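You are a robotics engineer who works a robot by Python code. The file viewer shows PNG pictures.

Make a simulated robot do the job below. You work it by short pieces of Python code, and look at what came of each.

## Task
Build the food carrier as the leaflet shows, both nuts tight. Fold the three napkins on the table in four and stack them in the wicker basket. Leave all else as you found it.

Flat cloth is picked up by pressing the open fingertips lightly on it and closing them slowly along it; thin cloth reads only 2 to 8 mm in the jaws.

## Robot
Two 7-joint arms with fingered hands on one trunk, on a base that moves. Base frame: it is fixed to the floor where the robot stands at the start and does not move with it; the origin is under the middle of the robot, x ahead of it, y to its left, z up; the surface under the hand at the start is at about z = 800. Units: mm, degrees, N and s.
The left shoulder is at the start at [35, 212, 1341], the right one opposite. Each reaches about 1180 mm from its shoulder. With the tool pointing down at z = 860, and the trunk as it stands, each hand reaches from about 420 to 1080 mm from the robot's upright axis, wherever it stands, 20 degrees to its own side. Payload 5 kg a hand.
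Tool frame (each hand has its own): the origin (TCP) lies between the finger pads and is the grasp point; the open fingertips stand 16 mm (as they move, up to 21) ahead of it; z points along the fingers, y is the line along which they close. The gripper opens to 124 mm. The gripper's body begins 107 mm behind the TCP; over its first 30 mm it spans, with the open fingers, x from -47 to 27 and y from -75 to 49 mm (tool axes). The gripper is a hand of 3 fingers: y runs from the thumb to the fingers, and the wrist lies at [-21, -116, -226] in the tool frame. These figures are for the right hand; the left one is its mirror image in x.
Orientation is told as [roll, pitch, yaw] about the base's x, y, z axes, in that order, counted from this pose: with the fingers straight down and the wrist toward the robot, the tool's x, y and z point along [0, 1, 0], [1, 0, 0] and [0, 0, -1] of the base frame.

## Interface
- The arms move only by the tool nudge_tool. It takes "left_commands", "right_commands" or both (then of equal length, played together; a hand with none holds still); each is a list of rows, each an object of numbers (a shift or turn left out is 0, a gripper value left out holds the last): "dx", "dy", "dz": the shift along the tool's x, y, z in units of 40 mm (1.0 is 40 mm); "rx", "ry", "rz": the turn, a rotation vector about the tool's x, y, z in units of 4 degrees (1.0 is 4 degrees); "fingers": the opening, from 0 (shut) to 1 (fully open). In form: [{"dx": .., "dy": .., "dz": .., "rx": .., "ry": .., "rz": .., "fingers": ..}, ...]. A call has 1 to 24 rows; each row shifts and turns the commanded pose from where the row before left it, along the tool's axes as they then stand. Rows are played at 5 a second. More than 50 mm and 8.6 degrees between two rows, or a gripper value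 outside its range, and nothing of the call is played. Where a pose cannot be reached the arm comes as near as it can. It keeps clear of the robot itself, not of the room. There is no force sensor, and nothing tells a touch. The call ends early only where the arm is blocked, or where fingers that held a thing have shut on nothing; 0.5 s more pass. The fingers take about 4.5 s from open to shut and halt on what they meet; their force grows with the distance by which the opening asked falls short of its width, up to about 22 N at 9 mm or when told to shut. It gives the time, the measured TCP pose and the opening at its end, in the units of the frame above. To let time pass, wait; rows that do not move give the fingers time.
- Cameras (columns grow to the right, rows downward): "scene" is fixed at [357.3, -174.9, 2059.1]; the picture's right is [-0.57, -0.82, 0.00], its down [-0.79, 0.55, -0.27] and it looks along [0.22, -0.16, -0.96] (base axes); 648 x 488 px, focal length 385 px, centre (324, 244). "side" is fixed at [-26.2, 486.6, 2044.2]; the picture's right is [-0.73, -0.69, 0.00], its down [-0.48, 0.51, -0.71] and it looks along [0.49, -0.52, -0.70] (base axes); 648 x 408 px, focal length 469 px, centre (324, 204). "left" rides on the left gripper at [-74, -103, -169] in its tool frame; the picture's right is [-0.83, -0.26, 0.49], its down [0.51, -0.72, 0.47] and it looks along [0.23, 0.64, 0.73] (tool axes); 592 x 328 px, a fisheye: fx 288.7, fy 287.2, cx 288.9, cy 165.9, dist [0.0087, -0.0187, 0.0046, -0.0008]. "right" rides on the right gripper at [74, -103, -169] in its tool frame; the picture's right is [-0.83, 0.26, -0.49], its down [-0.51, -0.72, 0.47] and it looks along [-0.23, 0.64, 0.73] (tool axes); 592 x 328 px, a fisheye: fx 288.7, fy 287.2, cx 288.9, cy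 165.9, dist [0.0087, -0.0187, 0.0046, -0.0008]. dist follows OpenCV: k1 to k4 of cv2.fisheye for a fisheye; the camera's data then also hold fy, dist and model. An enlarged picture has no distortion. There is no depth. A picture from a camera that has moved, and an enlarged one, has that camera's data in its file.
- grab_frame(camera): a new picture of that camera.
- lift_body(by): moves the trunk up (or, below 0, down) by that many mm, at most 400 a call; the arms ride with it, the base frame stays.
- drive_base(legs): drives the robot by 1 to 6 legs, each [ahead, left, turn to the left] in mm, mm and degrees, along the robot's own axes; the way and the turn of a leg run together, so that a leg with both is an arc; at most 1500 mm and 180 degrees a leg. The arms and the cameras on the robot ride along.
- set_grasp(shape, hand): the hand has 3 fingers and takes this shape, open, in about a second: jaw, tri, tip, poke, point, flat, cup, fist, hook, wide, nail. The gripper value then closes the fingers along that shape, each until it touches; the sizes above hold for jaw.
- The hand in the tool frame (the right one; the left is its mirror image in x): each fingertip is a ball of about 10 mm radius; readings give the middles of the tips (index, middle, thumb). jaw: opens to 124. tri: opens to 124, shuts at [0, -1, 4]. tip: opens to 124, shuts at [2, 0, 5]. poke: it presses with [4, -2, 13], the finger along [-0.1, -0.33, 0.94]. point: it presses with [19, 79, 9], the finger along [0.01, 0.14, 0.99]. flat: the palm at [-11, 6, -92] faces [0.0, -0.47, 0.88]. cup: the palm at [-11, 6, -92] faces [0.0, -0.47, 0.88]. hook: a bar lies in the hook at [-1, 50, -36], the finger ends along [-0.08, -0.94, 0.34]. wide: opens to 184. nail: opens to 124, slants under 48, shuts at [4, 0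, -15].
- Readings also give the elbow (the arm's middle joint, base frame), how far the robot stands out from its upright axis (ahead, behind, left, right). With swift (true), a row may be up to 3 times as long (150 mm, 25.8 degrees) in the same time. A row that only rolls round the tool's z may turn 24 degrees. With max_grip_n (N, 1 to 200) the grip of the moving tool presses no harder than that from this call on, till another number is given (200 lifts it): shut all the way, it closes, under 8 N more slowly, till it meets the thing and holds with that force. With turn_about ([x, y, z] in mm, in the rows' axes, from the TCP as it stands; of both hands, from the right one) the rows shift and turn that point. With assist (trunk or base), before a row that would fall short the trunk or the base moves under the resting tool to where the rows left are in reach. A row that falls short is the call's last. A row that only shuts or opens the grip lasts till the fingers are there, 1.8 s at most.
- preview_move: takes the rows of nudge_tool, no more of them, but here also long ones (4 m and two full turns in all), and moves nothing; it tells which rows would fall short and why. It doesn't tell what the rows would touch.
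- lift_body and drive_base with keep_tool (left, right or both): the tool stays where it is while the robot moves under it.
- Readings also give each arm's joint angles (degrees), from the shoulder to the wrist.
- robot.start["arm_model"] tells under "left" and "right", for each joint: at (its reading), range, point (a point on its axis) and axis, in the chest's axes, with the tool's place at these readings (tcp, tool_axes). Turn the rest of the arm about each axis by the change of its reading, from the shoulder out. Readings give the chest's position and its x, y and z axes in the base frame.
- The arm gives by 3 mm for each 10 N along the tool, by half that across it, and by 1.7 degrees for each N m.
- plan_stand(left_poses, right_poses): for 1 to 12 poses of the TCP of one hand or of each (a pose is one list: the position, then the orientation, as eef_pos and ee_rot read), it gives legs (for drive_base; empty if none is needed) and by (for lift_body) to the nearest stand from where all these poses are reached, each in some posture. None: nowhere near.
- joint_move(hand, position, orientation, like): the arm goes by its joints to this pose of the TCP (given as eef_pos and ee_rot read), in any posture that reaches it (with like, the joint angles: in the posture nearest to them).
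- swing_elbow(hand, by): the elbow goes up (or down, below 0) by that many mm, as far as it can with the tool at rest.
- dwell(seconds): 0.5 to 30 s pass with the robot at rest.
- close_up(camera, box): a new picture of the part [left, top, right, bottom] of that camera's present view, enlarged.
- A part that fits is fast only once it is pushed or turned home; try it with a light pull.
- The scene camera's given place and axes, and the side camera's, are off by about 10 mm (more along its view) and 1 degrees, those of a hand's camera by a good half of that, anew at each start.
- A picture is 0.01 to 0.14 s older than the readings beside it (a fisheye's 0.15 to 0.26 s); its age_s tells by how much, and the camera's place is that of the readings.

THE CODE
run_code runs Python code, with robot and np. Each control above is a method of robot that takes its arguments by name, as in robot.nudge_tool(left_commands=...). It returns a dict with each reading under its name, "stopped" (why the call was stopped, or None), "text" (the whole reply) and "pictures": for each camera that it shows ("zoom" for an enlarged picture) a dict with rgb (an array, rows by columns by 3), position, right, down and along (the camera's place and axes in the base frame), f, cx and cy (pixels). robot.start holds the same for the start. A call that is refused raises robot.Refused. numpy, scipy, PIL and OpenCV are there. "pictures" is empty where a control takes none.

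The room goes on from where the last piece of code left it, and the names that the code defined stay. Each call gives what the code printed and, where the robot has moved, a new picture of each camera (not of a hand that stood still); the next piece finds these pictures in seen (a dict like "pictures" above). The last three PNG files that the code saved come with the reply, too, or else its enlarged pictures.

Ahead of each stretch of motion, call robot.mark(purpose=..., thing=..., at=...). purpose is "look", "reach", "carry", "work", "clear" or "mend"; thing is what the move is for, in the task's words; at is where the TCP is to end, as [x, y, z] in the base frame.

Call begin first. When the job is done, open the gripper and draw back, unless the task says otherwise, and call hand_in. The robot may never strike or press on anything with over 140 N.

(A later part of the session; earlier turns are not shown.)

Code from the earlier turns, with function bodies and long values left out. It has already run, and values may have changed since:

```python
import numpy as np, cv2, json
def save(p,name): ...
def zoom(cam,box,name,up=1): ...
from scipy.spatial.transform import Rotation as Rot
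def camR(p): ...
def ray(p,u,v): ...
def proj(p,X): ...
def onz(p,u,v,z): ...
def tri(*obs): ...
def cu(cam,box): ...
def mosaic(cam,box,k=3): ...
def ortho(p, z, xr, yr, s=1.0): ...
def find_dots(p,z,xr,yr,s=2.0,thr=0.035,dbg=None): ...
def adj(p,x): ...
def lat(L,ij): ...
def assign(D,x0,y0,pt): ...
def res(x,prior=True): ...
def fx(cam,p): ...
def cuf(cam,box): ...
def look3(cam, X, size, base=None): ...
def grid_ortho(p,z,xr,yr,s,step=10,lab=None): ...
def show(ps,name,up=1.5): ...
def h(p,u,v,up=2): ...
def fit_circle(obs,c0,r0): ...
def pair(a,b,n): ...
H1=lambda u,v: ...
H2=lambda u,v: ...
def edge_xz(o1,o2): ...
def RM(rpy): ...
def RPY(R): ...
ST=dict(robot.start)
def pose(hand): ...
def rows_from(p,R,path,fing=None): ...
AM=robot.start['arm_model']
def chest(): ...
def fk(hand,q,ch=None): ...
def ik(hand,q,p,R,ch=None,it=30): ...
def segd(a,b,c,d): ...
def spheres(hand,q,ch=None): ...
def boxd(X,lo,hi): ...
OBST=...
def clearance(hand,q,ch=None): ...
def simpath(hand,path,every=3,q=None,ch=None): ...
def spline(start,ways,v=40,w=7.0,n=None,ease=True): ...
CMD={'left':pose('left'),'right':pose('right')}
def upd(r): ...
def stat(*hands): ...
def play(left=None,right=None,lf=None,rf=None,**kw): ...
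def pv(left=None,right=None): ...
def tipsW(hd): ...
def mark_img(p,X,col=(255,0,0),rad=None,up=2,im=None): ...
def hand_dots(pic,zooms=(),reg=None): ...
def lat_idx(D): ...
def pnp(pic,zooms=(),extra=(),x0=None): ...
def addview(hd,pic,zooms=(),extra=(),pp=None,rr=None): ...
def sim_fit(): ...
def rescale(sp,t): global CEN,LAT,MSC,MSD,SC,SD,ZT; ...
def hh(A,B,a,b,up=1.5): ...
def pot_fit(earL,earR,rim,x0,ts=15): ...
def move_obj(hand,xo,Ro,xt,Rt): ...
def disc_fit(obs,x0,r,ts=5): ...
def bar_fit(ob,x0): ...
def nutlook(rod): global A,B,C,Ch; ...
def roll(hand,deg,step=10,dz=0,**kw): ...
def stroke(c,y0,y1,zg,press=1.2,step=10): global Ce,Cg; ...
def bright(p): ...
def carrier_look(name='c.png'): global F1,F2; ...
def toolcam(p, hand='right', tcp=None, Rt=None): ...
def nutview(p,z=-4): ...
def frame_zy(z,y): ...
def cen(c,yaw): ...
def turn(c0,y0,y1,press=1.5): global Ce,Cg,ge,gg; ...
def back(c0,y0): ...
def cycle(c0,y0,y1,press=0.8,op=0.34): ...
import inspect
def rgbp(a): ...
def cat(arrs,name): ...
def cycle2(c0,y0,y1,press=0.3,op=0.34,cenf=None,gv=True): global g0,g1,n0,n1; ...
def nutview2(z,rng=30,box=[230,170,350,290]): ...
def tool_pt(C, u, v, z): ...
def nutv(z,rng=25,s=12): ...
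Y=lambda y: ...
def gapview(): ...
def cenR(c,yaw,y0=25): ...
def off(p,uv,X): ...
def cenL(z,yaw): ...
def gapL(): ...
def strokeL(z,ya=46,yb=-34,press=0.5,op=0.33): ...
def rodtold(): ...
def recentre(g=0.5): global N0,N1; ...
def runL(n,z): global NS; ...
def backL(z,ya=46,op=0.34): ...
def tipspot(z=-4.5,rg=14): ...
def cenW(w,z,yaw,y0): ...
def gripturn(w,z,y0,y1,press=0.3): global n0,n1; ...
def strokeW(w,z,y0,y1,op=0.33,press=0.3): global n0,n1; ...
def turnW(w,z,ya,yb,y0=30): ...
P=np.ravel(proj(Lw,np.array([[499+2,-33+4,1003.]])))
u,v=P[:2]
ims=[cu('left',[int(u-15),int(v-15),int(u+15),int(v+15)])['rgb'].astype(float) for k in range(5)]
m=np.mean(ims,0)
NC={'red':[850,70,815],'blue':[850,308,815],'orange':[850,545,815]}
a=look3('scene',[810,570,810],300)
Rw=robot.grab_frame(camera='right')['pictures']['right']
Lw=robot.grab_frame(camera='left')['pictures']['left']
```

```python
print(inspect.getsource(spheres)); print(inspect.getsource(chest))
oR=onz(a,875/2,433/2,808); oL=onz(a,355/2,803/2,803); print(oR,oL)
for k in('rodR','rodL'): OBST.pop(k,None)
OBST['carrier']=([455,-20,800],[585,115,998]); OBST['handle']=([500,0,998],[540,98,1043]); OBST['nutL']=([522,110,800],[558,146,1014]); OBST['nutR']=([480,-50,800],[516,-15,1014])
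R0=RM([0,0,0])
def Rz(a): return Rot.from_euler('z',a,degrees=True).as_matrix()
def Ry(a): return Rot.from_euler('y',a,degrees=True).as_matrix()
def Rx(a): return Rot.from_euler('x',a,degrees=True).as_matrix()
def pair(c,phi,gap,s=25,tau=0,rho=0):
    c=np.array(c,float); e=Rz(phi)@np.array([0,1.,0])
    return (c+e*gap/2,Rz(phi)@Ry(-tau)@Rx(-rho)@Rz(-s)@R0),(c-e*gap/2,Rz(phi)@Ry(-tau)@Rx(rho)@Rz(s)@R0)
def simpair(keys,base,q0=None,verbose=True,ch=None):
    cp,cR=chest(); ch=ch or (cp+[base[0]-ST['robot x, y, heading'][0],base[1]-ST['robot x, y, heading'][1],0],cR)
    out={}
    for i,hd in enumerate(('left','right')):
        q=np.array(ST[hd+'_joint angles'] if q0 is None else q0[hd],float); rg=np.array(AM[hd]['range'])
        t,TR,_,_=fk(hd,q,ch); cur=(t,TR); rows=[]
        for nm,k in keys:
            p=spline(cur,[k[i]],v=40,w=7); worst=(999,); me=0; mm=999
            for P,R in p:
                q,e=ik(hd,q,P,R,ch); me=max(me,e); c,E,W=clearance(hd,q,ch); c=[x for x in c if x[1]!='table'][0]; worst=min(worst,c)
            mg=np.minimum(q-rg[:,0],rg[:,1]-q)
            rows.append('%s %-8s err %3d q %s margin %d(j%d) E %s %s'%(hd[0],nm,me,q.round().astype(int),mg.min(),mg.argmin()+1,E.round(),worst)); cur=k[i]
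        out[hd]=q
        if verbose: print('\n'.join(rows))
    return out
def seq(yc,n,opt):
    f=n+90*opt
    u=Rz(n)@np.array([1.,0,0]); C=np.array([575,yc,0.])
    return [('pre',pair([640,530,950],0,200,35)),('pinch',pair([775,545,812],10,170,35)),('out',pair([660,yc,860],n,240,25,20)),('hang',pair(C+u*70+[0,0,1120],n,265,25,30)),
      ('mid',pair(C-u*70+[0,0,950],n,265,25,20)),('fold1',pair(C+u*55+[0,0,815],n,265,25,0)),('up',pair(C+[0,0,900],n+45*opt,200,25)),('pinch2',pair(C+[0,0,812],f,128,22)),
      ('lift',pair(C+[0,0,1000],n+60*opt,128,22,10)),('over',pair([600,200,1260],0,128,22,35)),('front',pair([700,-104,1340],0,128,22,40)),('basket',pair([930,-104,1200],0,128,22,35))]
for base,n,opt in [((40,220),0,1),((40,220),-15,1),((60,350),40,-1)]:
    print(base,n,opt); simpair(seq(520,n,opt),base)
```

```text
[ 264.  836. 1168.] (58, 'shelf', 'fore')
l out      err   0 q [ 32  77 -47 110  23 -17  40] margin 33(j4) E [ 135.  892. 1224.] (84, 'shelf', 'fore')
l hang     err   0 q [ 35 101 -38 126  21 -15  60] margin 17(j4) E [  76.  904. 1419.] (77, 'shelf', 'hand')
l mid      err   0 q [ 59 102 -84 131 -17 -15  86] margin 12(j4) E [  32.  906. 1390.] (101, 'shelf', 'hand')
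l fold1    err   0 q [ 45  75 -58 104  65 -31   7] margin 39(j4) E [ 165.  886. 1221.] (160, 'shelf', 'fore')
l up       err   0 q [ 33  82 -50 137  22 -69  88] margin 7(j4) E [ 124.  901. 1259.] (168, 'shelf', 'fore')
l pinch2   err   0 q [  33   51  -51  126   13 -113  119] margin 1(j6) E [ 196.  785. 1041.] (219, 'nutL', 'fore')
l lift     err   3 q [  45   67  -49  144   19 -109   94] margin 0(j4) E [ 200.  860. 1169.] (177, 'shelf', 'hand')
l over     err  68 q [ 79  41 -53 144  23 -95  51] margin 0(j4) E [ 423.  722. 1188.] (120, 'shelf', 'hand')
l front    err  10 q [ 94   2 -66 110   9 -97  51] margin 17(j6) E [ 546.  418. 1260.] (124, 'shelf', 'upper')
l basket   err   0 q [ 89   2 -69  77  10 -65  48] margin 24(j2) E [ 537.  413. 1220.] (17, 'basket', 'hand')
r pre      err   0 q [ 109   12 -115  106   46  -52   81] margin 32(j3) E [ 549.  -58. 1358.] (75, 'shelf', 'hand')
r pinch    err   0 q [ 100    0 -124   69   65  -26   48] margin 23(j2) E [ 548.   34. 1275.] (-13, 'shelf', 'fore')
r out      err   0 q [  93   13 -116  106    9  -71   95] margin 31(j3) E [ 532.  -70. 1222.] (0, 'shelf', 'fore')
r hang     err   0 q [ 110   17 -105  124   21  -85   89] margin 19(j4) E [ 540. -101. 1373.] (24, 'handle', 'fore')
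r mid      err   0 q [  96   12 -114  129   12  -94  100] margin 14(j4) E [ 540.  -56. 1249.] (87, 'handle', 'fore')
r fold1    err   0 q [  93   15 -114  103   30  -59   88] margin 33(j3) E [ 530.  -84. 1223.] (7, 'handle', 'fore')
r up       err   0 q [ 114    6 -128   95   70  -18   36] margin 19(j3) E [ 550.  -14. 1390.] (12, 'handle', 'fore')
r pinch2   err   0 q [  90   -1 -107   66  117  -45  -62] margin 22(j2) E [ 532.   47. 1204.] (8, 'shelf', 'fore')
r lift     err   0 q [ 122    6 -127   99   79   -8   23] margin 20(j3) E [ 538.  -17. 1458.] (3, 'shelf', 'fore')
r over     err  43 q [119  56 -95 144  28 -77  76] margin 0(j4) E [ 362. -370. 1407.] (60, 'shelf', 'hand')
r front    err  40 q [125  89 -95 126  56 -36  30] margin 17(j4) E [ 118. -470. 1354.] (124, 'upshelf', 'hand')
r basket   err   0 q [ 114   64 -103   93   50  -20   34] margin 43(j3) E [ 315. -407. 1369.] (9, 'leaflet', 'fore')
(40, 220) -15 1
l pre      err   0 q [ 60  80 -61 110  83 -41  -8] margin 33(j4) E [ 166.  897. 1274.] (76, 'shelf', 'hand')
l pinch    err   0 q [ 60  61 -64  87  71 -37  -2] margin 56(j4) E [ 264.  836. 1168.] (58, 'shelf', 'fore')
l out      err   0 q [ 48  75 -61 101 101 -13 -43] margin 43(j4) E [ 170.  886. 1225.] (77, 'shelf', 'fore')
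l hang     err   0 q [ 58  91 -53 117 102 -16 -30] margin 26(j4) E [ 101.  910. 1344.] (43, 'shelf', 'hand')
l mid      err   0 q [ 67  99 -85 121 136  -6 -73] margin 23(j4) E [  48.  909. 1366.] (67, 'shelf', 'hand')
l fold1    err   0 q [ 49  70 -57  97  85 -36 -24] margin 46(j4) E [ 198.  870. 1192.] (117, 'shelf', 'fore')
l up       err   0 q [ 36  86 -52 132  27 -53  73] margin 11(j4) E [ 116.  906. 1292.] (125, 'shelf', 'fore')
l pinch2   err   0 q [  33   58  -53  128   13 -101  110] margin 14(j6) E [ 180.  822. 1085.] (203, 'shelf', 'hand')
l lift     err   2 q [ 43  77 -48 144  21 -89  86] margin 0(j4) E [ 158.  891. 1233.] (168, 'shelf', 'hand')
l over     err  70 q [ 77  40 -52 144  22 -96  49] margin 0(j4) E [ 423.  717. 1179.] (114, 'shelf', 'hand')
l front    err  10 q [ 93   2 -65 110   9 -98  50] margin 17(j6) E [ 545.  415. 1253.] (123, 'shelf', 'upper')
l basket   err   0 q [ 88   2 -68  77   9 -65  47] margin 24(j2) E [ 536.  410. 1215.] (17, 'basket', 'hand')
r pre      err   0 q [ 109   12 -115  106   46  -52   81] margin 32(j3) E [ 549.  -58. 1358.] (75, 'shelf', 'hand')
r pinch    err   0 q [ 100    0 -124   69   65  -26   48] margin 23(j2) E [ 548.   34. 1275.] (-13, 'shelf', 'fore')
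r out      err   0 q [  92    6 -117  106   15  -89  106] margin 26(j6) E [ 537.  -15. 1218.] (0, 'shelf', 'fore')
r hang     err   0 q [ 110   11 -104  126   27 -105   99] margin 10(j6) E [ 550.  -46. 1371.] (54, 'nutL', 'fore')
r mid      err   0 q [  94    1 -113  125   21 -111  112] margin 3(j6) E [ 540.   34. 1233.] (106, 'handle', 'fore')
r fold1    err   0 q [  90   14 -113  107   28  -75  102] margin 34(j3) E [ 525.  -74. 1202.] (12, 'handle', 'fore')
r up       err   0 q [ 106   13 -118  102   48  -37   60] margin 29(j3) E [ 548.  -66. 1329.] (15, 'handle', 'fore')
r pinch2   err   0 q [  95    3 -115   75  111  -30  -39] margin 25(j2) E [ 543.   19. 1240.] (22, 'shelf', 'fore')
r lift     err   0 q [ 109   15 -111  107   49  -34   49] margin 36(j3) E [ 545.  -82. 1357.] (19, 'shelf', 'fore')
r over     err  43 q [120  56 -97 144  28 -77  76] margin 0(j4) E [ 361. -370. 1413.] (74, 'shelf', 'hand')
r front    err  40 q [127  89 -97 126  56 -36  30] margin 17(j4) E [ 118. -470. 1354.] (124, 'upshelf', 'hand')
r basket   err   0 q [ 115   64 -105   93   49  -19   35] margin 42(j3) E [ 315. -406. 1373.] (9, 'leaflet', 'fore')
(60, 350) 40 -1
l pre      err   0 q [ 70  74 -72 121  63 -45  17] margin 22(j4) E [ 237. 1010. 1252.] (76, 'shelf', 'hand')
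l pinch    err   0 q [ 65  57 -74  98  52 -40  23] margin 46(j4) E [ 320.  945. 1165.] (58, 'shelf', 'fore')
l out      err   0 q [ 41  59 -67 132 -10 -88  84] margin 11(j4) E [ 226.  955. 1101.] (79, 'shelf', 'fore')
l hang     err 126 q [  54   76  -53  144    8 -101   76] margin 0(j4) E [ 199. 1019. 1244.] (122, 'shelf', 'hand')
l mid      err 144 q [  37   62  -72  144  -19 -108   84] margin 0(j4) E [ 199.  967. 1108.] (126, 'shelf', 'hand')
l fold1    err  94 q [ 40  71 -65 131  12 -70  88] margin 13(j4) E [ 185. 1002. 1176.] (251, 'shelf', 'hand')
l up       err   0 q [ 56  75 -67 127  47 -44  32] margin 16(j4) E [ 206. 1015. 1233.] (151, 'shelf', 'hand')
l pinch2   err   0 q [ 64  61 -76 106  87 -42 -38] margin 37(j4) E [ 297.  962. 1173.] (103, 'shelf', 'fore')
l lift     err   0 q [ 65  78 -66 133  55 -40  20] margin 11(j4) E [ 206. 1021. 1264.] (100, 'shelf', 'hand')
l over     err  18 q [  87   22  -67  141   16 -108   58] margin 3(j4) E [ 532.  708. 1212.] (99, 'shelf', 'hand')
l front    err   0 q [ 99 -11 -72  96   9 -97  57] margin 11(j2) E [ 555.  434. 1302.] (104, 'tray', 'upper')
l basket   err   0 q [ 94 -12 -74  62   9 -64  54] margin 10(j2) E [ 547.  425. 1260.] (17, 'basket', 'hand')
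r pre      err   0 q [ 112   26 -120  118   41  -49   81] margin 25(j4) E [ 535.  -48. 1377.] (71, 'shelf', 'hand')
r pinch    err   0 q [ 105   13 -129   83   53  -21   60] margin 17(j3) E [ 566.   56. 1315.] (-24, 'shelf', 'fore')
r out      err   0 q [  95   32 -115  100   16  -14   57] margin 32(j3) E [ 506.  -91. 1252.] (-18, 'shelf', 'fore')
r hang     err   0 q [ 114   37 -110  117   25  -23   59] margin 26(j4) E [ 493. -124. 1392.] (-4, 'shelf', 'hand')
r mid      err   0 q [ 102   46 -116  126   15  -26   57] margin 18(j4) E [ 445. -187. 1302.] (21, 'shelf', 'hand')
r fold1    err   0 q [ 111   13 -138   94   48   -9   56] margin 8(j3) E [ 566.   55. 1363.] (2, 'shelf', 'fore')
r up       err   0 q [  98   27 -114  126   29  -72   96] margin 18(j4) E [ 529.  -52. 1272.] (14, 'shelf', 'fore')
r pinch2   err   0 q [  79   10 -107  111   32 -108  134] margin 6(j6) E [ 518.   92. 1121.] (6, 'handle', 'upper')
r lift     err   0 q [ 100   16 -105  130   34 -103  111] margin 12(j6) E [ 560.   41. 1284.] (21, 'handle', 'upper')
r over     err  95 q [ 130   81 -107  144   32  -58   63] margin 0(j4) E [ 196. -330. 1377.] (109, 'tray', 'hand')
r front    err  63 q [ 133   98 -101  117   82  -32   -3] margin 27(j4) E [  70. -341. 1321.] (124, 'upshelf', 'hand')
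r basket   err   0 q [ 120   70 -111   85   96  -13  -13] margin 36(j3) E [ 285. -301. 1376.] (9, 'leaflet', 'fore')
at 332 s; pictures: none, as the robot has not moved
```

```python
def rodr(a,th):
    K=np.array([[0,-a[2],a[1]],[a[2],0,-a[0]],[-a[1],a[0],0]]); s=np.sin(th)[:,None,None]; c=np.cos(th)[:,None,None]
    return np.eye(3)+s*K+(1-c)*(K@K)
def fkb(hand,Q):  # chest frame, batch
    m=AM[hand]; N=len(Q); R=np.tile(np.eye(3),(N,1,1)); t=np.zeros((N,3)); P=[];Ax=[]
    for i in range(7):
        a=np.array(m['axis'][i]); a=a/np.linalg.norm(a); o=np.array(m['point'][i])
        P.append(R@o+t); Ax.append(R@a); Ri=rodr(a,np.radians(Q[:,i]-m['at'][i]))
        t=t+np.einsum('nij,nj->ni',R,o-Ri@o); R=R@Ri
    return R@np.array(m['tcp'])+t,R@np.array(m['tool_axes']).T,np.stack(P,1),np.stack(Ax,1)
def ikb(hand,Q,p,R,it=40):
    Q=np.array(Q,float); rg=np.array(AM[hand]['range'])
    for _ in range(it):
        t,TR,P,Ax=fkb(hand,Q)
        e=np.hstack([(p-t)/300,Rot.from_matrix(R@TR.transpose(0,2,1)).as_rotvec()])
        if np.abs(e).max()<2e-4: break
        J=np.concatenate([np.cross(Ax,t[:,None]-P)/300,Ax],2).transpose(0,2,1)
        dq=np.einsum('nij,ni->nj',J,np.linalg.solve(J@J.transpose(0,2,1)+1e-4*np.eye(6),e[...,None])[...,0])
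        dq*=np.minimum(1,0.3/np.abs(dq).max(1,keepdims=True).clip(1e-9))
        Q=np.clip(Q+np.degrees(dq),rg[:,0],rg[:,1])
    return Q,np.linalg.norm(e,axis=1)*300
HS=[([-21,-80,-180],52),([-15,-40,-135],48),([-10,10,-115],42),([74,-103,-169],22),([30,-95,-175],22)]
def sphb(hand,Q,ch):
    t,TR,P,Ax=fkb(hand,Q); S,E,W=P[:,1],P[:,3],P[:,5]; C=[];r=[]
    for f in np.linspace(0.2,1,6): C.append(S+(E-S)*f); r.append(72)
    for f,x in [(0.15,62),(0.3,62),(0.45,60),(0.6,85),(0.7,88),(0.85,58),(1,66)]: C.append(E+(W-E)*f); r.append(x)
    sx=1 if hand=='right' else -1
    for x,rr in HS: C.append(t+TR@(np.array(x)*[sx,1,1])); r.append(rr)
    return np.stack(C,1)@ch[1].T+ch[0],np.array(r),E@ch[1].T+ch[0]
def clrb(hand,Q,ch,skip=('table',)):
    C,r,E=sphb(hand,Q,ch); D=[];names=[]
    for n,(lo,hi) in OBST.items():
        if n in skip: continue
        d=np.linalg.norm(np.maximum(0,np.maximum(np.array(lo)-C,C-np.array(hi))),axis=2)-r; D.append(d.min(1)); names.append(n)
    D=np.array(D); return D.min(0),[names[i] for i in D.argmin(0)],E
CH0=(np.array([14.,0,1346]),np.array(ST['chest axes']).T)
def chs(bx,by,hd=0,dz=0): return (np.array([bx,by,dz])+Rz(hd)@CH0[0],Rz(hd)@CH0[1])
rng=np.random.default_rng(0)
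SEED={hd:np.c_[rng.uniform(10,125,48),rng.uniform(0,100,48),np.zeros(48),rng.uniform(60,130,48),rng.uniform(0,110,48),rng.uniform(-100,-20,48),rng.uniform(-20,110,48)] for hd in('left','right')}
for hd in SEED: SEED[hd][:,2]=-SEED[hd][:,0]*rng.uniform(0.6,1.1,48)
def best(hand,p,R,ch,full=False):
    Q,e=ikb(hand,SEED[hand],ch[1].T@(p-ch[0]),ch[1].T@R,25); rg=np.array(AM[hand]['range'])
    mg=np.minimum(Q-rg[:,0],rg[:,1]-Q).min(1); c,nm,E=clrb(hand,Q,ch)
    sc=np.where((e<2)&(Q[:,5]<5),np.minimum(c,mg*4),-99); i=sc.argmax()
    if full: return sc,Q,E,c,nm,mg
    return sc[i],E[i],c[i],nm[i],mg[i]
def keys(yc,n,xc=575):
    u=Rz(n)@np.array([1.,0,0]); C=np.array([xc,yc,0.])
    return [('orange',pair([763,550,812],0,160,25)),('blue',pair([765,305,812],0,160,25)),('red',pair([768,66,812],0,150,25)),('hang',pair(C+u*70+[0,0,1120],n,265,25,20)),
      ('mid',pair(C-u*70+[0,0,950],n,265,25,10)),('fold1',pair(C+u*55+[0,0,815],n,265,25,0)),('pinch2',pair(C+[0,0,812],n+90,128,22)),
      ('lift',pair(C+[0,0,990],n+70,128,22,10)),('front',pair([720,-104,1330],0,128,22,40)),('basket',pair([930,-104,1200],0,128,22,35))]
import time,itertools
t0=time.time(); res=[]
for bx,by,hd,dz,yc,n in itertools.product((-50,0),(180,280),(0,15),(0,-80),(540,),(0,-15)):
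    ch=chs(bx,by,hd,dz); S=[[best(h_,*k[i],ch)[0] for nm,k in keys(yc,n)] for i,h_ in enumerate(('left','right'))]
    res.append(((bx,by,hd,dz,yc,n),np.array(S).round().astype(int)))
print(time.time()-t0, [k[0] for k in keys(0,0)])
for c,S in res: print(c,S[0].tolist(),S[1].tolist())
```

```text
8.011109828948975 ['orange', 'blue', 'red', 'hang', 'mid', 'fold1', 'pinch2', 'lift', 'front', 'basket']
(-50, 180, 0, 0, 540, 0) [68, 67, 36, 80, 115, 160, 107, 55, 131, 17] [60, -1, 36, 79, 124, 44, 18, 16, 118, 9]
(-50, 180, 0, 0, 540, -15) [68, 67, 36, 50, 161, 117, 108, 52, 131, 17] [60, -1, 36, 114, 94, 62, 58, 62, 118, 9]
(-50, 180, 0, -80, 540, 0) [68, 67, 36, 80, 102, 160, 93, 45, 131, 17] [56, -8, 36, 79, 111, 40, 41, 16, 118, 9]
(-50, 180, 0, -80, 540, -15) [68, 67, 36, 50, 148, 117, 84, 41, 131, 17] [56, -8, 36, 114, 94, 57, 31, 62, 118, 9]
(-50, 180, 15, 0, 540, 0) [68, 67, 36, 80, 140, 160, 114, 86, 79, 17] [41, 13, 36, 79, 95, 38, 38, 16, 94, 9]
(-50, 180, 15, 0, 540, -15) [68, 67, 36, 50, 170, 117, 136, 82, 79, 17] [41, 13, 36, 114, 104, 61, 46, 62, 94, 9]
(-50, 180, 15, -80, 540, 0) [68, 67, 36, 80, 127, 160, 105, 76, 79, 17] [43, 5, 36, 79, 82, 32, 30, 16, 106, 9]
(-50, 180, 15, -80, 540, -15) [68, 67, 36, 50, 170, 117, 114, 71, 79, 17] [43, 5, 36, 114, 92, 66, 37, 62, 106, 9]
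(-50, 280, 0, 0, 540, 0) [68, 67, 36, 80, 80, 160, 86, 54, 96, 17] [56, -4, 36, 79, 87, 52, 54, 16, 118, 9]
(-50, 280, 0, 0, 540, -15) [68, 67, 36, 50, 123, 117, 104, 44, 96, 17] [56, -4, 36, 107, 89, 85, 59, 62, 118, 9]
(-50, 280, 0, -80, 540, 0) [68, 67, 36, 80, 66, 160, 78, 43, 94, 17] [55, -13, 36, 79, 73, 46, 41, 16, 118, 9]
(-50, 280, 0, -80, 540, -15) [68, 67, 36, 50, 110, 117, 80, 33, 94, 17] [55, -13, 36, 106, 75, 75, 37, 62, 118, 9]
(-50, 280, 15, 0, 540, 0) [68, 67, 36, 80, 107, 160, 98, 77, 32, -99] [41, 8, 36, 79, 59, 41, 37, 16, 118, 9]
(-50, 280, 15, 0, 540, -15) [68, 67, 36, 50, 152, 117, 117, 75, 32, -99] [41, 8, 36, 75, 62, 94, 45, 62, 118, 9]
(-50, 280, 15, -80, 540, 0) [68, 67, 36, 80, 94, 160, 83, 75, 32, -99] [42, -2, 36, 79, 44, 34, 32, 16, 118, 9]
(-50, 280, 15, -80, 540, -15) [68, 67, 36, 50, 139, 117, 110, 64, 32, -99] [42, -2, 36, 75, 47, 86, 42, 62, 118, 9]
(0, 180, 0, 0, 540, 0) [68, 67, 36, 80, 94, 160, 92, 29, 131, 17] [44, 9, 36, 79, 103, 41, 41, 16, 92, 9]
(0, 180, 0, 0, 540, -15) [68, 67, 36, 50, 138, 117, 84, 26, 131, 17] [44, 9, 36, 109, 82, 63, 48, 62, 92, 9]
(0, 180, 0, -80, 540, 0) [68, 67, 36, 80, 81, 160, 66, 17, 131, 17] [44, 3, 36, 79, 90, 38, 32, 16, 104, 9]
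(0, 180, 0, -80, 540, -15) [68, 67, 36, 50, 125, 117, 59, 14, 131, 17] [44, 3, 36, 114, 81, 57, 35, 62, 104, 9]
(0, 180, 15, 0, 540, 0) [68, 67, 36, 80, 117, 160, 104, 58, 84, 17] [26, 22, 36, 79, 77, 38, 29, 16, 68, 9]
(0, 180, 15, 0, 540, -15) [68, 67, 36, 50, 163, 117, 111, 55, 84, 17] [26, 22, 36, 93, 84, 62, 37, 62, 68, 9]
(0, 180, 15, -80, 540, 0) [68, 67, 36, 80, 104, 160, 96, 48, 85, 17] [30, 16, 36, 79, 63, 31, 24, 16, 81, 9]
(0, 180, 15, -80, 540, -15) [68, 67, 36, 50, 150, 117, 87, 44, 85, 17] [30, 16, 36, 93, 76, 62, 34, 62, 81, 9]
(0, 280, 0, 0, 540, 0) [68, 67, 36, 80, 58, 160, 72, 27, 97, 17] [57, 5, 36, 79, 65, 49, 38, 16, 118, 9]
(0, 280, 0, 0, 540, -15) [68, 67, 36, 50, 99, 117, 80, 18, 97, 17] [57, 5, 36, 82, 70, 82, 47, 62, 118, 9]
(0, 280, 0, -80, 540, 0) [68, 67, 36, 80, 43, 145, 65, 16, 97, 17] [43, -4, 36, 79, 51, 43, 30, 16, 118, 9]
(0, 280, 0, -80, 540, -15) [68, 67, 36, 50, 86, 117, 54, 6, 97, 17] [43, -4, 36, 82, 55, 72, 43, 62, 118, 9]
(0, 280, 15, 0, 540, 0) [68, 67, 36, 80, 83, 160, 86, 57, 36, -99] [31, 17, 36, 64, 39, 39, 28, 16, 99, 9]
(0, 280, 15, 0, 540, -15) [68, 67, 36, 50, 125, 117, 104, 47, 36, -99] [31, 17, 36, 52, 45, 91, 36, 62, 99, 9]
(0, 280, 15, -80, 540, 0) [68, 67, 36, 80, 69, 160, 71, 46, 38, -99] [31, 7, 36, 64, 23, 33, 25, 16, 112, 9]
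(0, 280, 15, -80, 540, -15) [68, 67, 36, 50, 112, 117, 83, 36, 38, -99] [31, 7, 36, 52, 30, 80, 36, 62, 112, 9]
at 332 s; pictures: none, as the robot has not moved
```

```python
pr,Rr=CMD['right']; pl,Rl=CMD['left']; ez=Rl[:,2]
rp=[(pr,Rr),(pr+[1,0,6],Rr)]+spline((pr+[1,0,6],Rr),[(pr+[2,4,45],[0,0,-28]),([575,150,1105],[0,0,5]),([600,165,1110],[0,0,22])],v=30,w=7,n=12)
lp=[(pl,Rl),(pl,Rl)]+spline((pl,Rl),[(pl-ez*60,Rl),(pl-ez*125,[-70,0,-15.5]),([620,350,1000],[-20,0,-22])],v=35,w=7,n=12)
print(len(rp),len(lp))
for a_,b_ in zip(lp,rp): print(a_[0].round(),RPY(a_[1]).round(),b_[0].round(),RPY(b_[1]).round())
pv(left=lp,right=rp); simpath('left',lp,3); simpath('right',rp,3)
```

```text
14 14
[526.  69. 935.] [-75.   0. -16.] [ 541.  128. 1018.] [  0.   0. -34.]
[526.  69. 935.] [-75.   0. -16.] [ 542.  128. 1024.] [  0.   0. -34.]
[531.  85. 939.] [-75.   0. -16.] [ 543.  129. 1036.] [  0.   0. -32.]
[540. 117. 948.] [-75.   0. -16.] [ 543.  131. 1059.] [  0.   0. -29.]
[548. 149. 957.] [-73.   0. -16.] [ 545.  134. 1072.] [  0.   0. -24.]
[557. 180. 966.] [-70.   0. -16.] [ 548.  137. 1081.] [  0.   0. -18.]
[566. 208. 973.] [-64.  -0. -16.] [ 553.  139. 1089.] [  0.   0. -13.]
[575. 234. 979.] [-57.  -1. -17.] [ 559.  142. 1096.] [ 0.  0. -8.]
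[583. 259. 984.] [-51.  -1. -18.] [ 566.  145. 1101.] [ 0.  0. -2.]
[591. 283. 989.] [-44.  -1. -19.] [ 573.  149. 1104.] [0. 0. 3.]
[600. 305. 994.] [-37.  -1. -20.] [ 579.  153. 1107.] [0. 0. 9.]
[608. 325. 997.] [-30.  -0. -21.] [ 587.  157. 1109.] [ 0.  0. 14.]
[616. 342. 999.] [-23.  -0. -22.] [ 596.  162. 1110.] [ 0.  0. 19.]
[ 620.  350. 1000.] [-20.   0. -22.] [ 600.  165. 1110.] [ 0.  0. 22.]
every row is in reach
left fingertips at the last pose, as now bent (base frame): [[683.0, 314.0, 1001.0], [691.0, 335.0, 990.0], [558.0, 374.0, 997.0]]
right fingertips at the last pose, as now bent (base frame): [[610.0, 184.0, 1106.0], [624.0, 163.0, 1105.0], [585.0, 155.0, 1107.0]]
0 [526.  69. 935.] err 0 q [ 34.  57. -50. 111. 136. -22.  -9.] E [ 150.  597. 1080.] [(-11, 'nutL', 'hand'), (19, 'carrier', 'hand')]
3 [540. 117. 948.] err 0 q [ 32.  60. -45. 109. 140. -28. -12.] E [ 138.  611. 1096.] [(38, 'nutL', 'hand'), (66, 'carrier', 'hand')]
6 [566. 208. 973.] err 0 q [ 38.  68. -45. 107. 137. -33.  -9.] E [ 136.  646. 1164.] [(128, 'nutL', 'hand'), (146, 'shelf', 'hand')]
9 [591. 283. 989.] err 0 q [ 50.  74. -51. 107. 118. -38.  -0.] E [ 142.  665. 1226.] [(93, 'shelf', 'hand'), (115, 'tray', 'hand')]
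12 [616. 342. 999.] err 0 q [ 58.  76. -53. 108.  97. -45.   6.] E [ 148.  669. 1251.] [(58, 'shelf', 'hand'), (79, 'tray', 'hand')]
13 [ 620.  350. 1000.] err 0 q [ 59.  76. -53. 108.  93. -46.   7.] E [ 150.  669. 1252.] [(54, 'shelf', 'hand'), (74, 'tray', 'hand')]
0 [ 541.  128. 1018.] err 0 q [ 108.    8. -105.  114.   63. -104.  140.] E [ 514. -246. 1354.] [(50, 'handle', 'hand'), (77, 'nutL', 'hand')]
3 [ 543.  131. 1059.] err 0 q [ 111.    9. -102.  116.   64. -104.  134.] E [ 512. -256. 1382.] [(90, 'handle', 'hand'), (118, 'nutL', 'hand')]
6 [ 553.  139. 1089.] err 0 q [ 115.   13. -102.  118.   61.  -95.  119.] E [ 505. -283. 1409.] [(123, 'handle', 'hand'), (127, 'shelf', 'hand')]
9 [ 573.  149. 1104.] err 0 q [ 116.   16. -101.  118.   58.  -84.  103.] E [ 499. -311. 1419.] [(108, 'shelf', 'hand'), (113, 'tray', 'hand')]
12 [ 596.  162. 1110.] err 0 q [ 116.   19. -101.  115.   58.  -72.   85.] E [ 494. -331. 1418.] [(86, 'shelf', 'hand'), (88, 'tray', 'hand')]
13 [ 600.  165. 1110.] err 0 q [ 116.   19. -101.  114.   58.  -70.   82.] E [ 494. -334. 1417.] [(81, 'shelf', 'hand'), (83, 'tray', 'hand')]
at 332 s; pictures: scene, side
```

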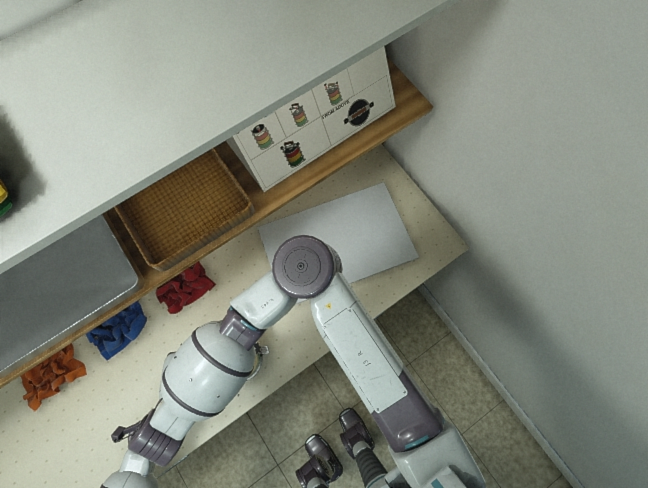

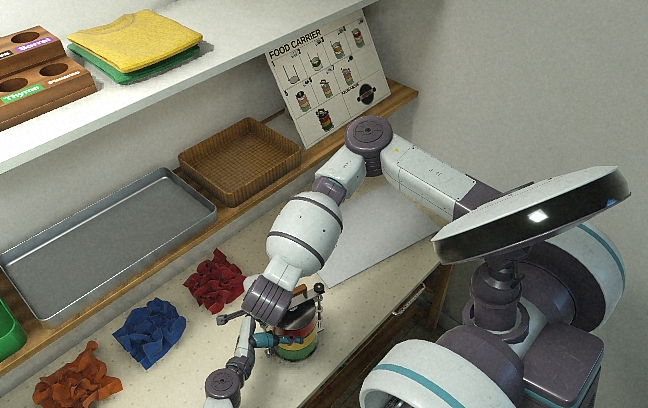

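```python
robot.mark(purpose='clear',thing='food carrier',at=[600,165,1110])
r=play(left=lp,right=rp,lf=[0.84],rf=[0.36]); stat(); print(r['stopped'])
F2=look3('side',[520,48,930],330); F1=look3('scene',[520,48,960],260)
Lw=robot.grab_frame(camera='left')['pictures']['left']
show([F1,F2],'a.png',1.4)
```

```text
left [620.2, 350.0, 1000.0] [-19.9, 0.1, -21.8] w 154.4 E [149.0, 668.2, 1249.0] q [57.6, 75.8, -51.8, 108.5, 92.5, -46.3, 7.7] tips [[-9.7, 86.4, -6.4], [16.1, 87.1, -5.3], [-0.1, -87.0, -7.1]] | cmd [ 620.  350. 1000.] [-20.   0. -22.]
right [599.8, 165.7, 1110.8] [-0.4, -0.1, 21.6] w 45.6 E [493.0, -331.0, 1418.9] q [115.8, 18.6, -101.3, 114.1, 58.3, -70.7, 82.5] tips [[11.9, 31.9, 4.3], [-11.5, 31.5, 4.5], [0.2, -32.6, 3.9]] | cmd [ 600.  165. 1110.] [ 0.  0. 22.]
t 336.6 chest [15.9, -0.2, 1346.6] base [2.2, 0.7, -0.0]
None
at 337 s; pictures: scene, right, left, side, a.png
```

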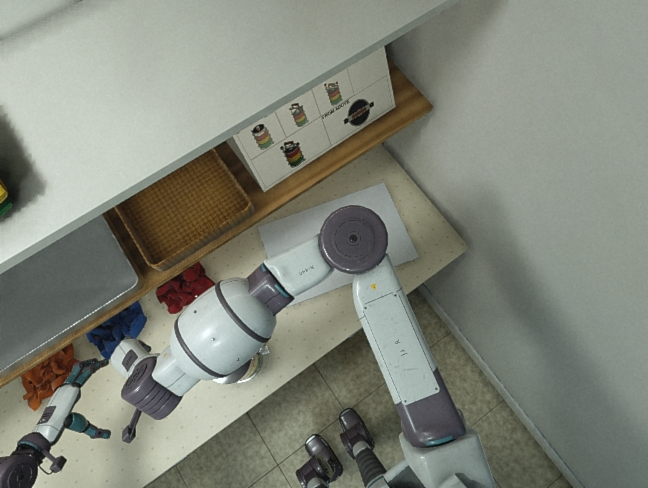

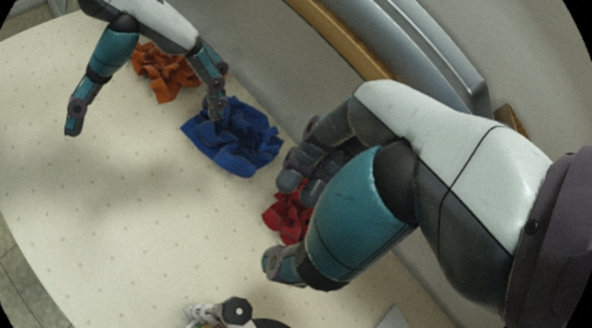

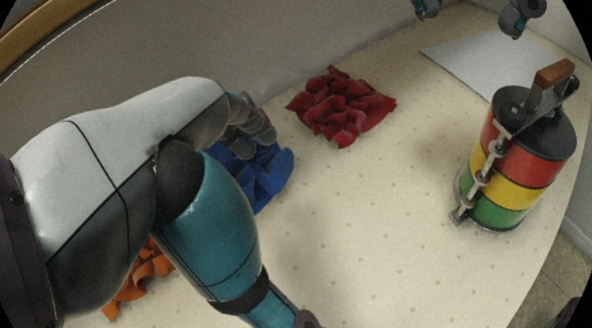

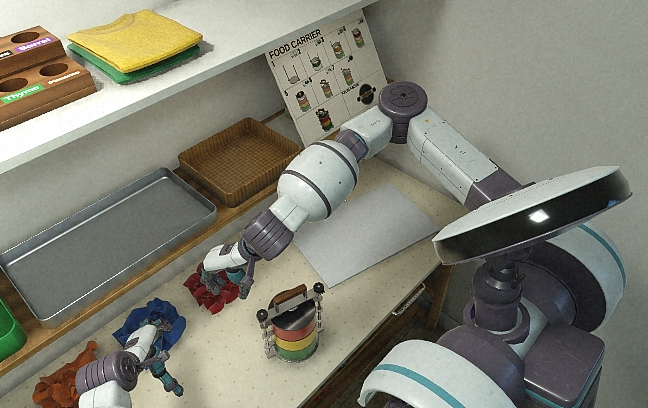

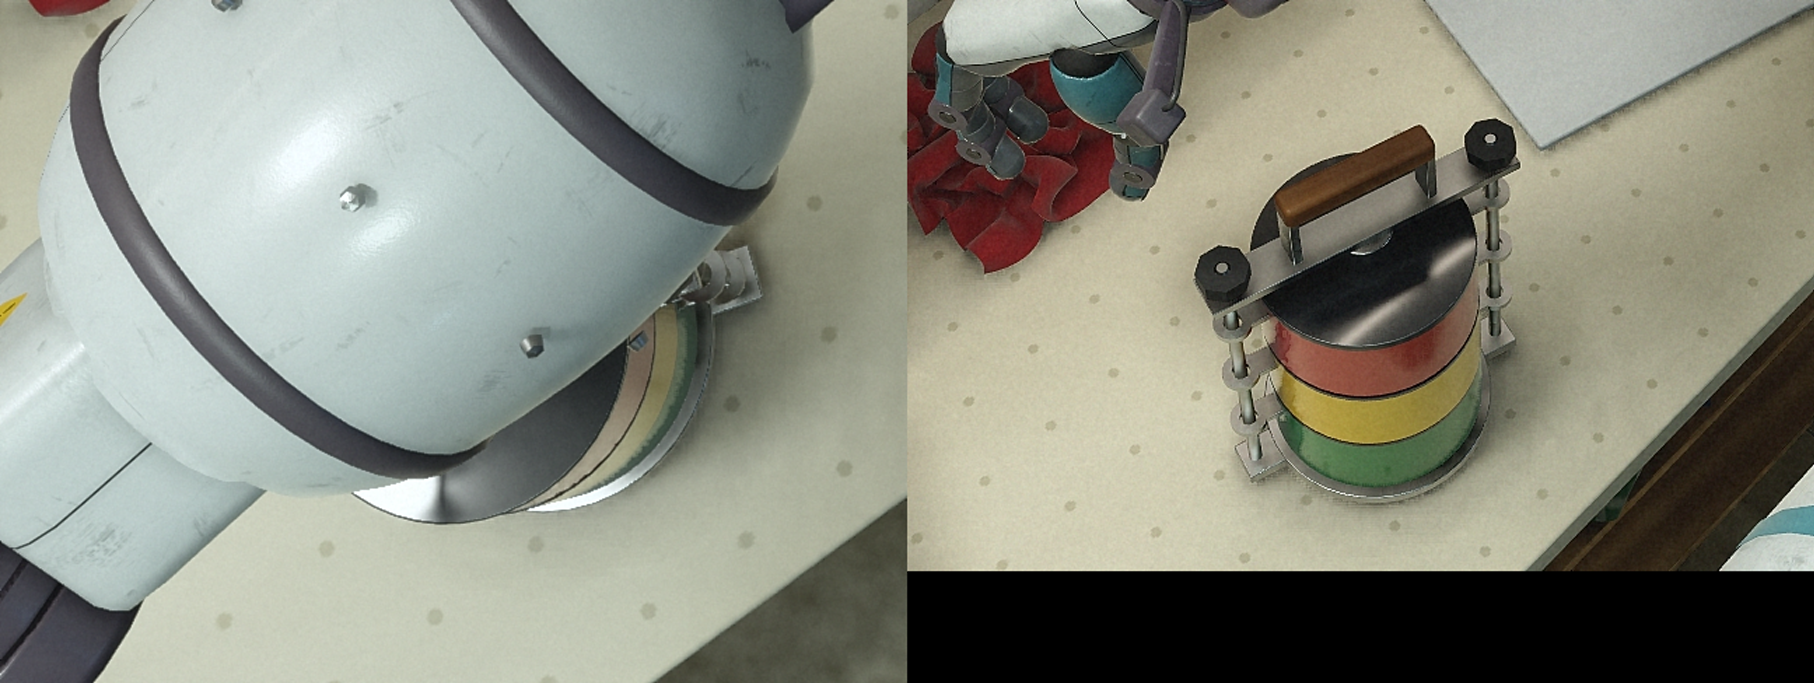

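```python
Lc=cu('left',[440,40,592,240]); Lc2=cu('left',[490,55,585,130])
lf=cu('side',[262,5,402,150])
show([bright(Lc),bright(Lc2),lf],'a.png',1.2)
BkA=look3('scene',[865,-104,1200],380); BkB=look3('side',[865,-104,1200],380); show([BkA,BkB],'b.png',1.5)
B_red=look3('side',NC['red'],270); B_blue0=B_blue
RcN=cu('right',[170,85,300,190]); LcN=cu('left',[275,55,410,160]); show([bright(RcN),bright(LcN)],'c.png',1.5)
xR0=pnp(robot.grab_frame(camera='right')['pictures']['right'],(RcN,)); xL0=pnp(robot.grab_frame(camera='left')['pictures']['left'],(LcN,)); print(xR0,xL0)
RcN=adj(RcN,xR0[0]); LcN=adj(LcN,xL0[0])
```

```text
(array([-5.38,  1.5 ,  1.5 , -1.4 ,  0.78, -1.11]), array([1.15, 0.6 , 0.51, 0.07, 0.13, 0.03]), 69, np.float64(0.6011698839406184)) (array([-2.34,  1.38, -8.5 , -0.98,  0.34, -0.31]), array([0.59, 0.6 , 0.57, 0.09, 0.07, 0.04]), 50, np.float64(0.7350911695764258))
at 337 s; pictures: b.png, c.png
```

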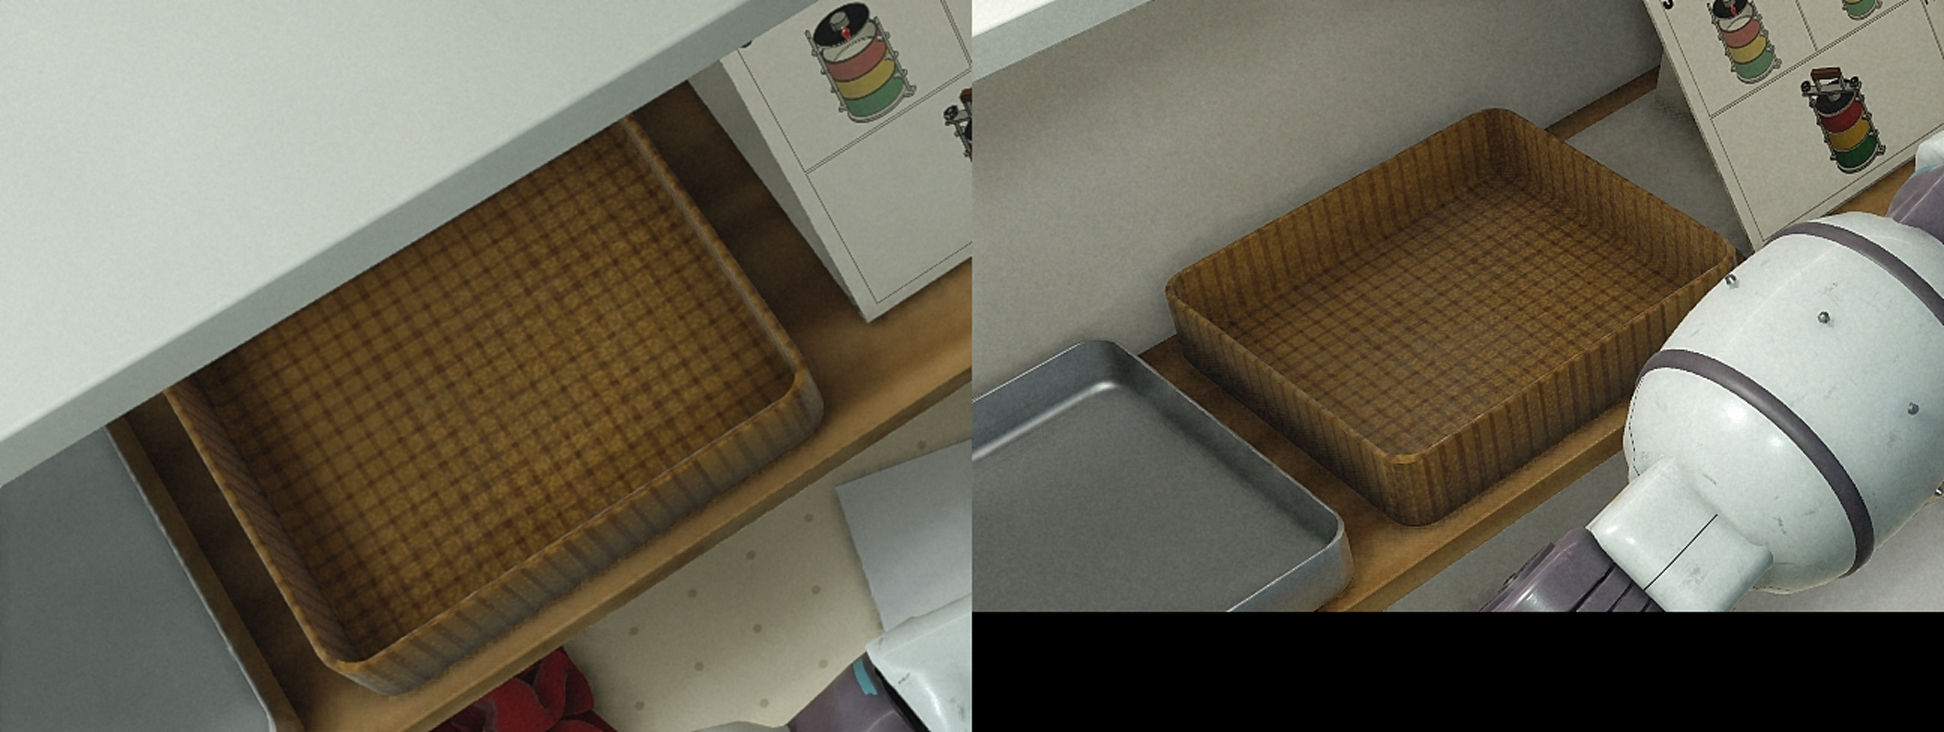

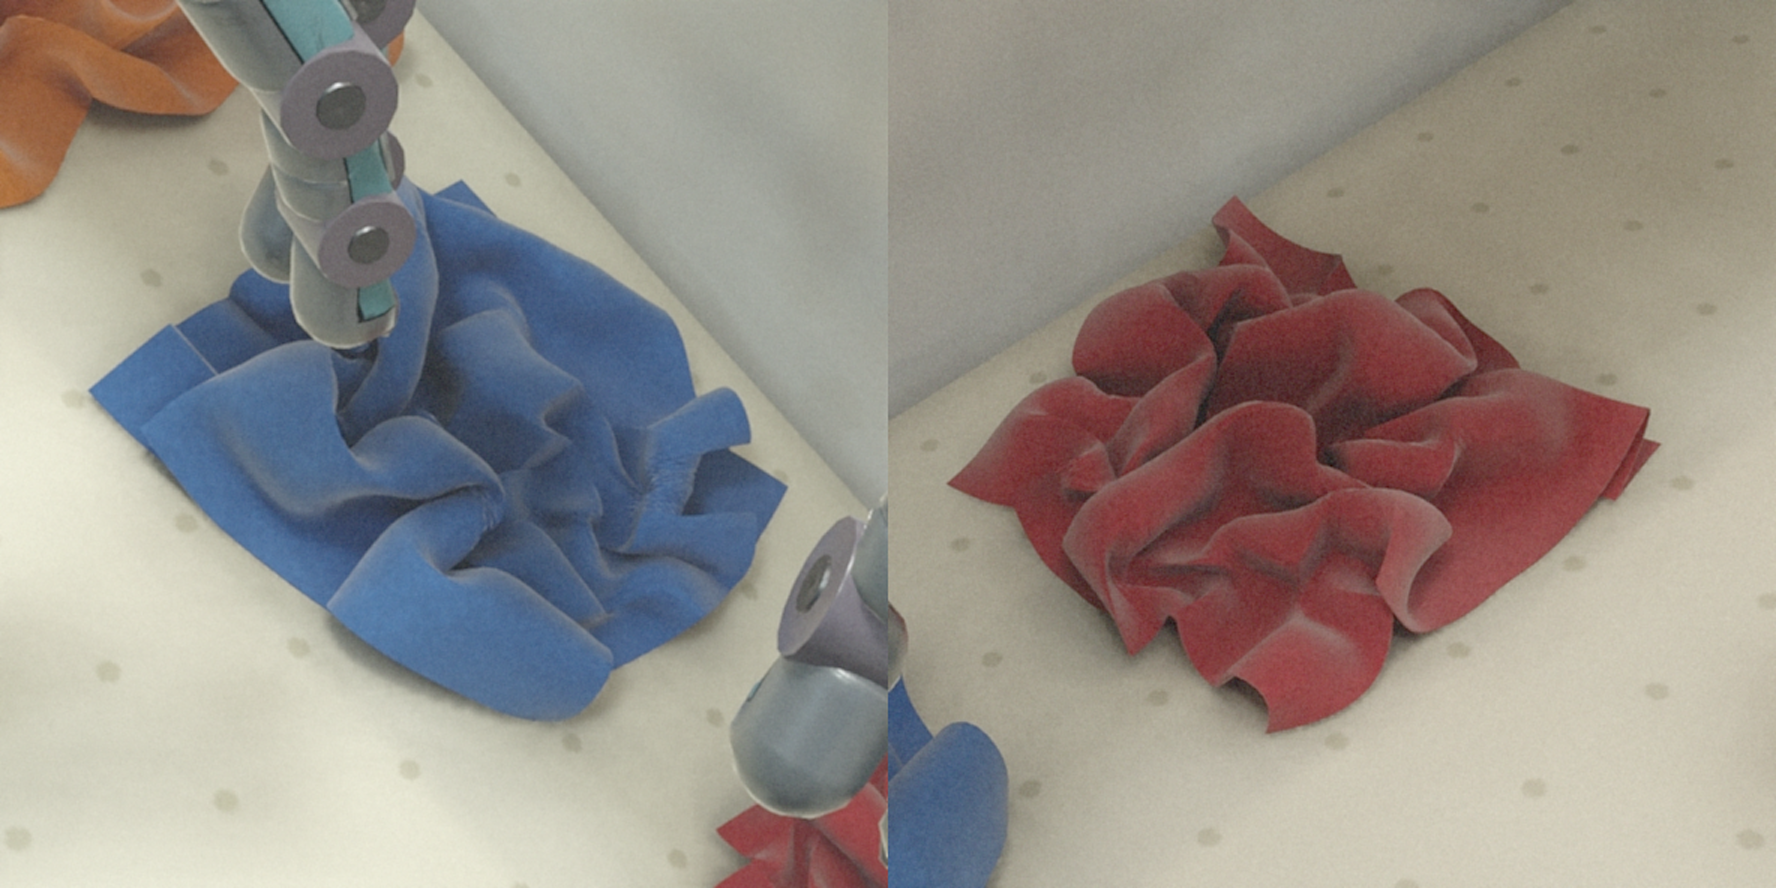

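```python
print(hh(BkA,BkB,(338,668),(1398,463)))
zr=1235
for nm,uv in dict(FL=(1167,290),FR=(1497,108),NL=(1398,463),NR=(1737,255),farmid=(1320,192),leftmid=(1270,372),nearmid=(1570,362),rightmid=(1620,175)).items():
    print(nm,[onz(*h(BkB,uv[0]-972,uv[1],1.5),z).round() for z in(1228,1240)])
for nm,uv in dict(floorFL=(1235,330),floorFR=(1500,175)).items(): print(nm,onz(*h(BkB,uv[0]-972,uv[1],1.5),1183).round())
for nm,uv in dict(nearmid=(570,535),leftmid=(250,525),rightmid=(715,240)).items(): print('scene',nm,[onz(*h(BkA,*uv,1.5),z).round() for z in(1228,1240)])
show([bright(Lc),bright(Lc2)],'a.png',1.3); show([lf],'b.png',2)
```

```text
(array([ 752.87,   27.44, 1229.56]), [0.2, 0.2])
FL [array([ 977.,   26., 1228.]), array([ 962.,   33., 1240.])]
FR [array([ 979., -236., 1228.]), array([ 965., -226., 1240.])]
NL [array([ 754.,   27., 1228.]), array([ 743.,   33., 1240.])]
NR [array([ 749., -234., 1228.]), array([ 738., -224., 1240.])]
farmid [array([ 989.,  -98., 1228.]), array([ 975.,  -89., 1240.])]
leftmid [array([ 869.,   29., 1228.]), array([ 856.,   36., 1240.])]
nearmid [array([ 749.,  -96., 1228.]), array([ 737.,  -88., 1240.])]
rightmid [array([ 863., -241., 1228.]), array([ 850., -231., 1240.])]
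floorFL [ 966.   -5. 1183.]
floorFR [ 971. -225. 1183.]
scene nearmid [array([ 748.,  -96., 1228.]), array([ 742.,  -97., 1240.])]
scene leftmid [array([ 843.,   29., 1228.]), array([ 836.,   26., 1240.])]
scene rightmid [array([ 842., -237., 1228.]), array([ 835., -236., 1240.])]
at 337 s; pictures: a.png, b.png
```

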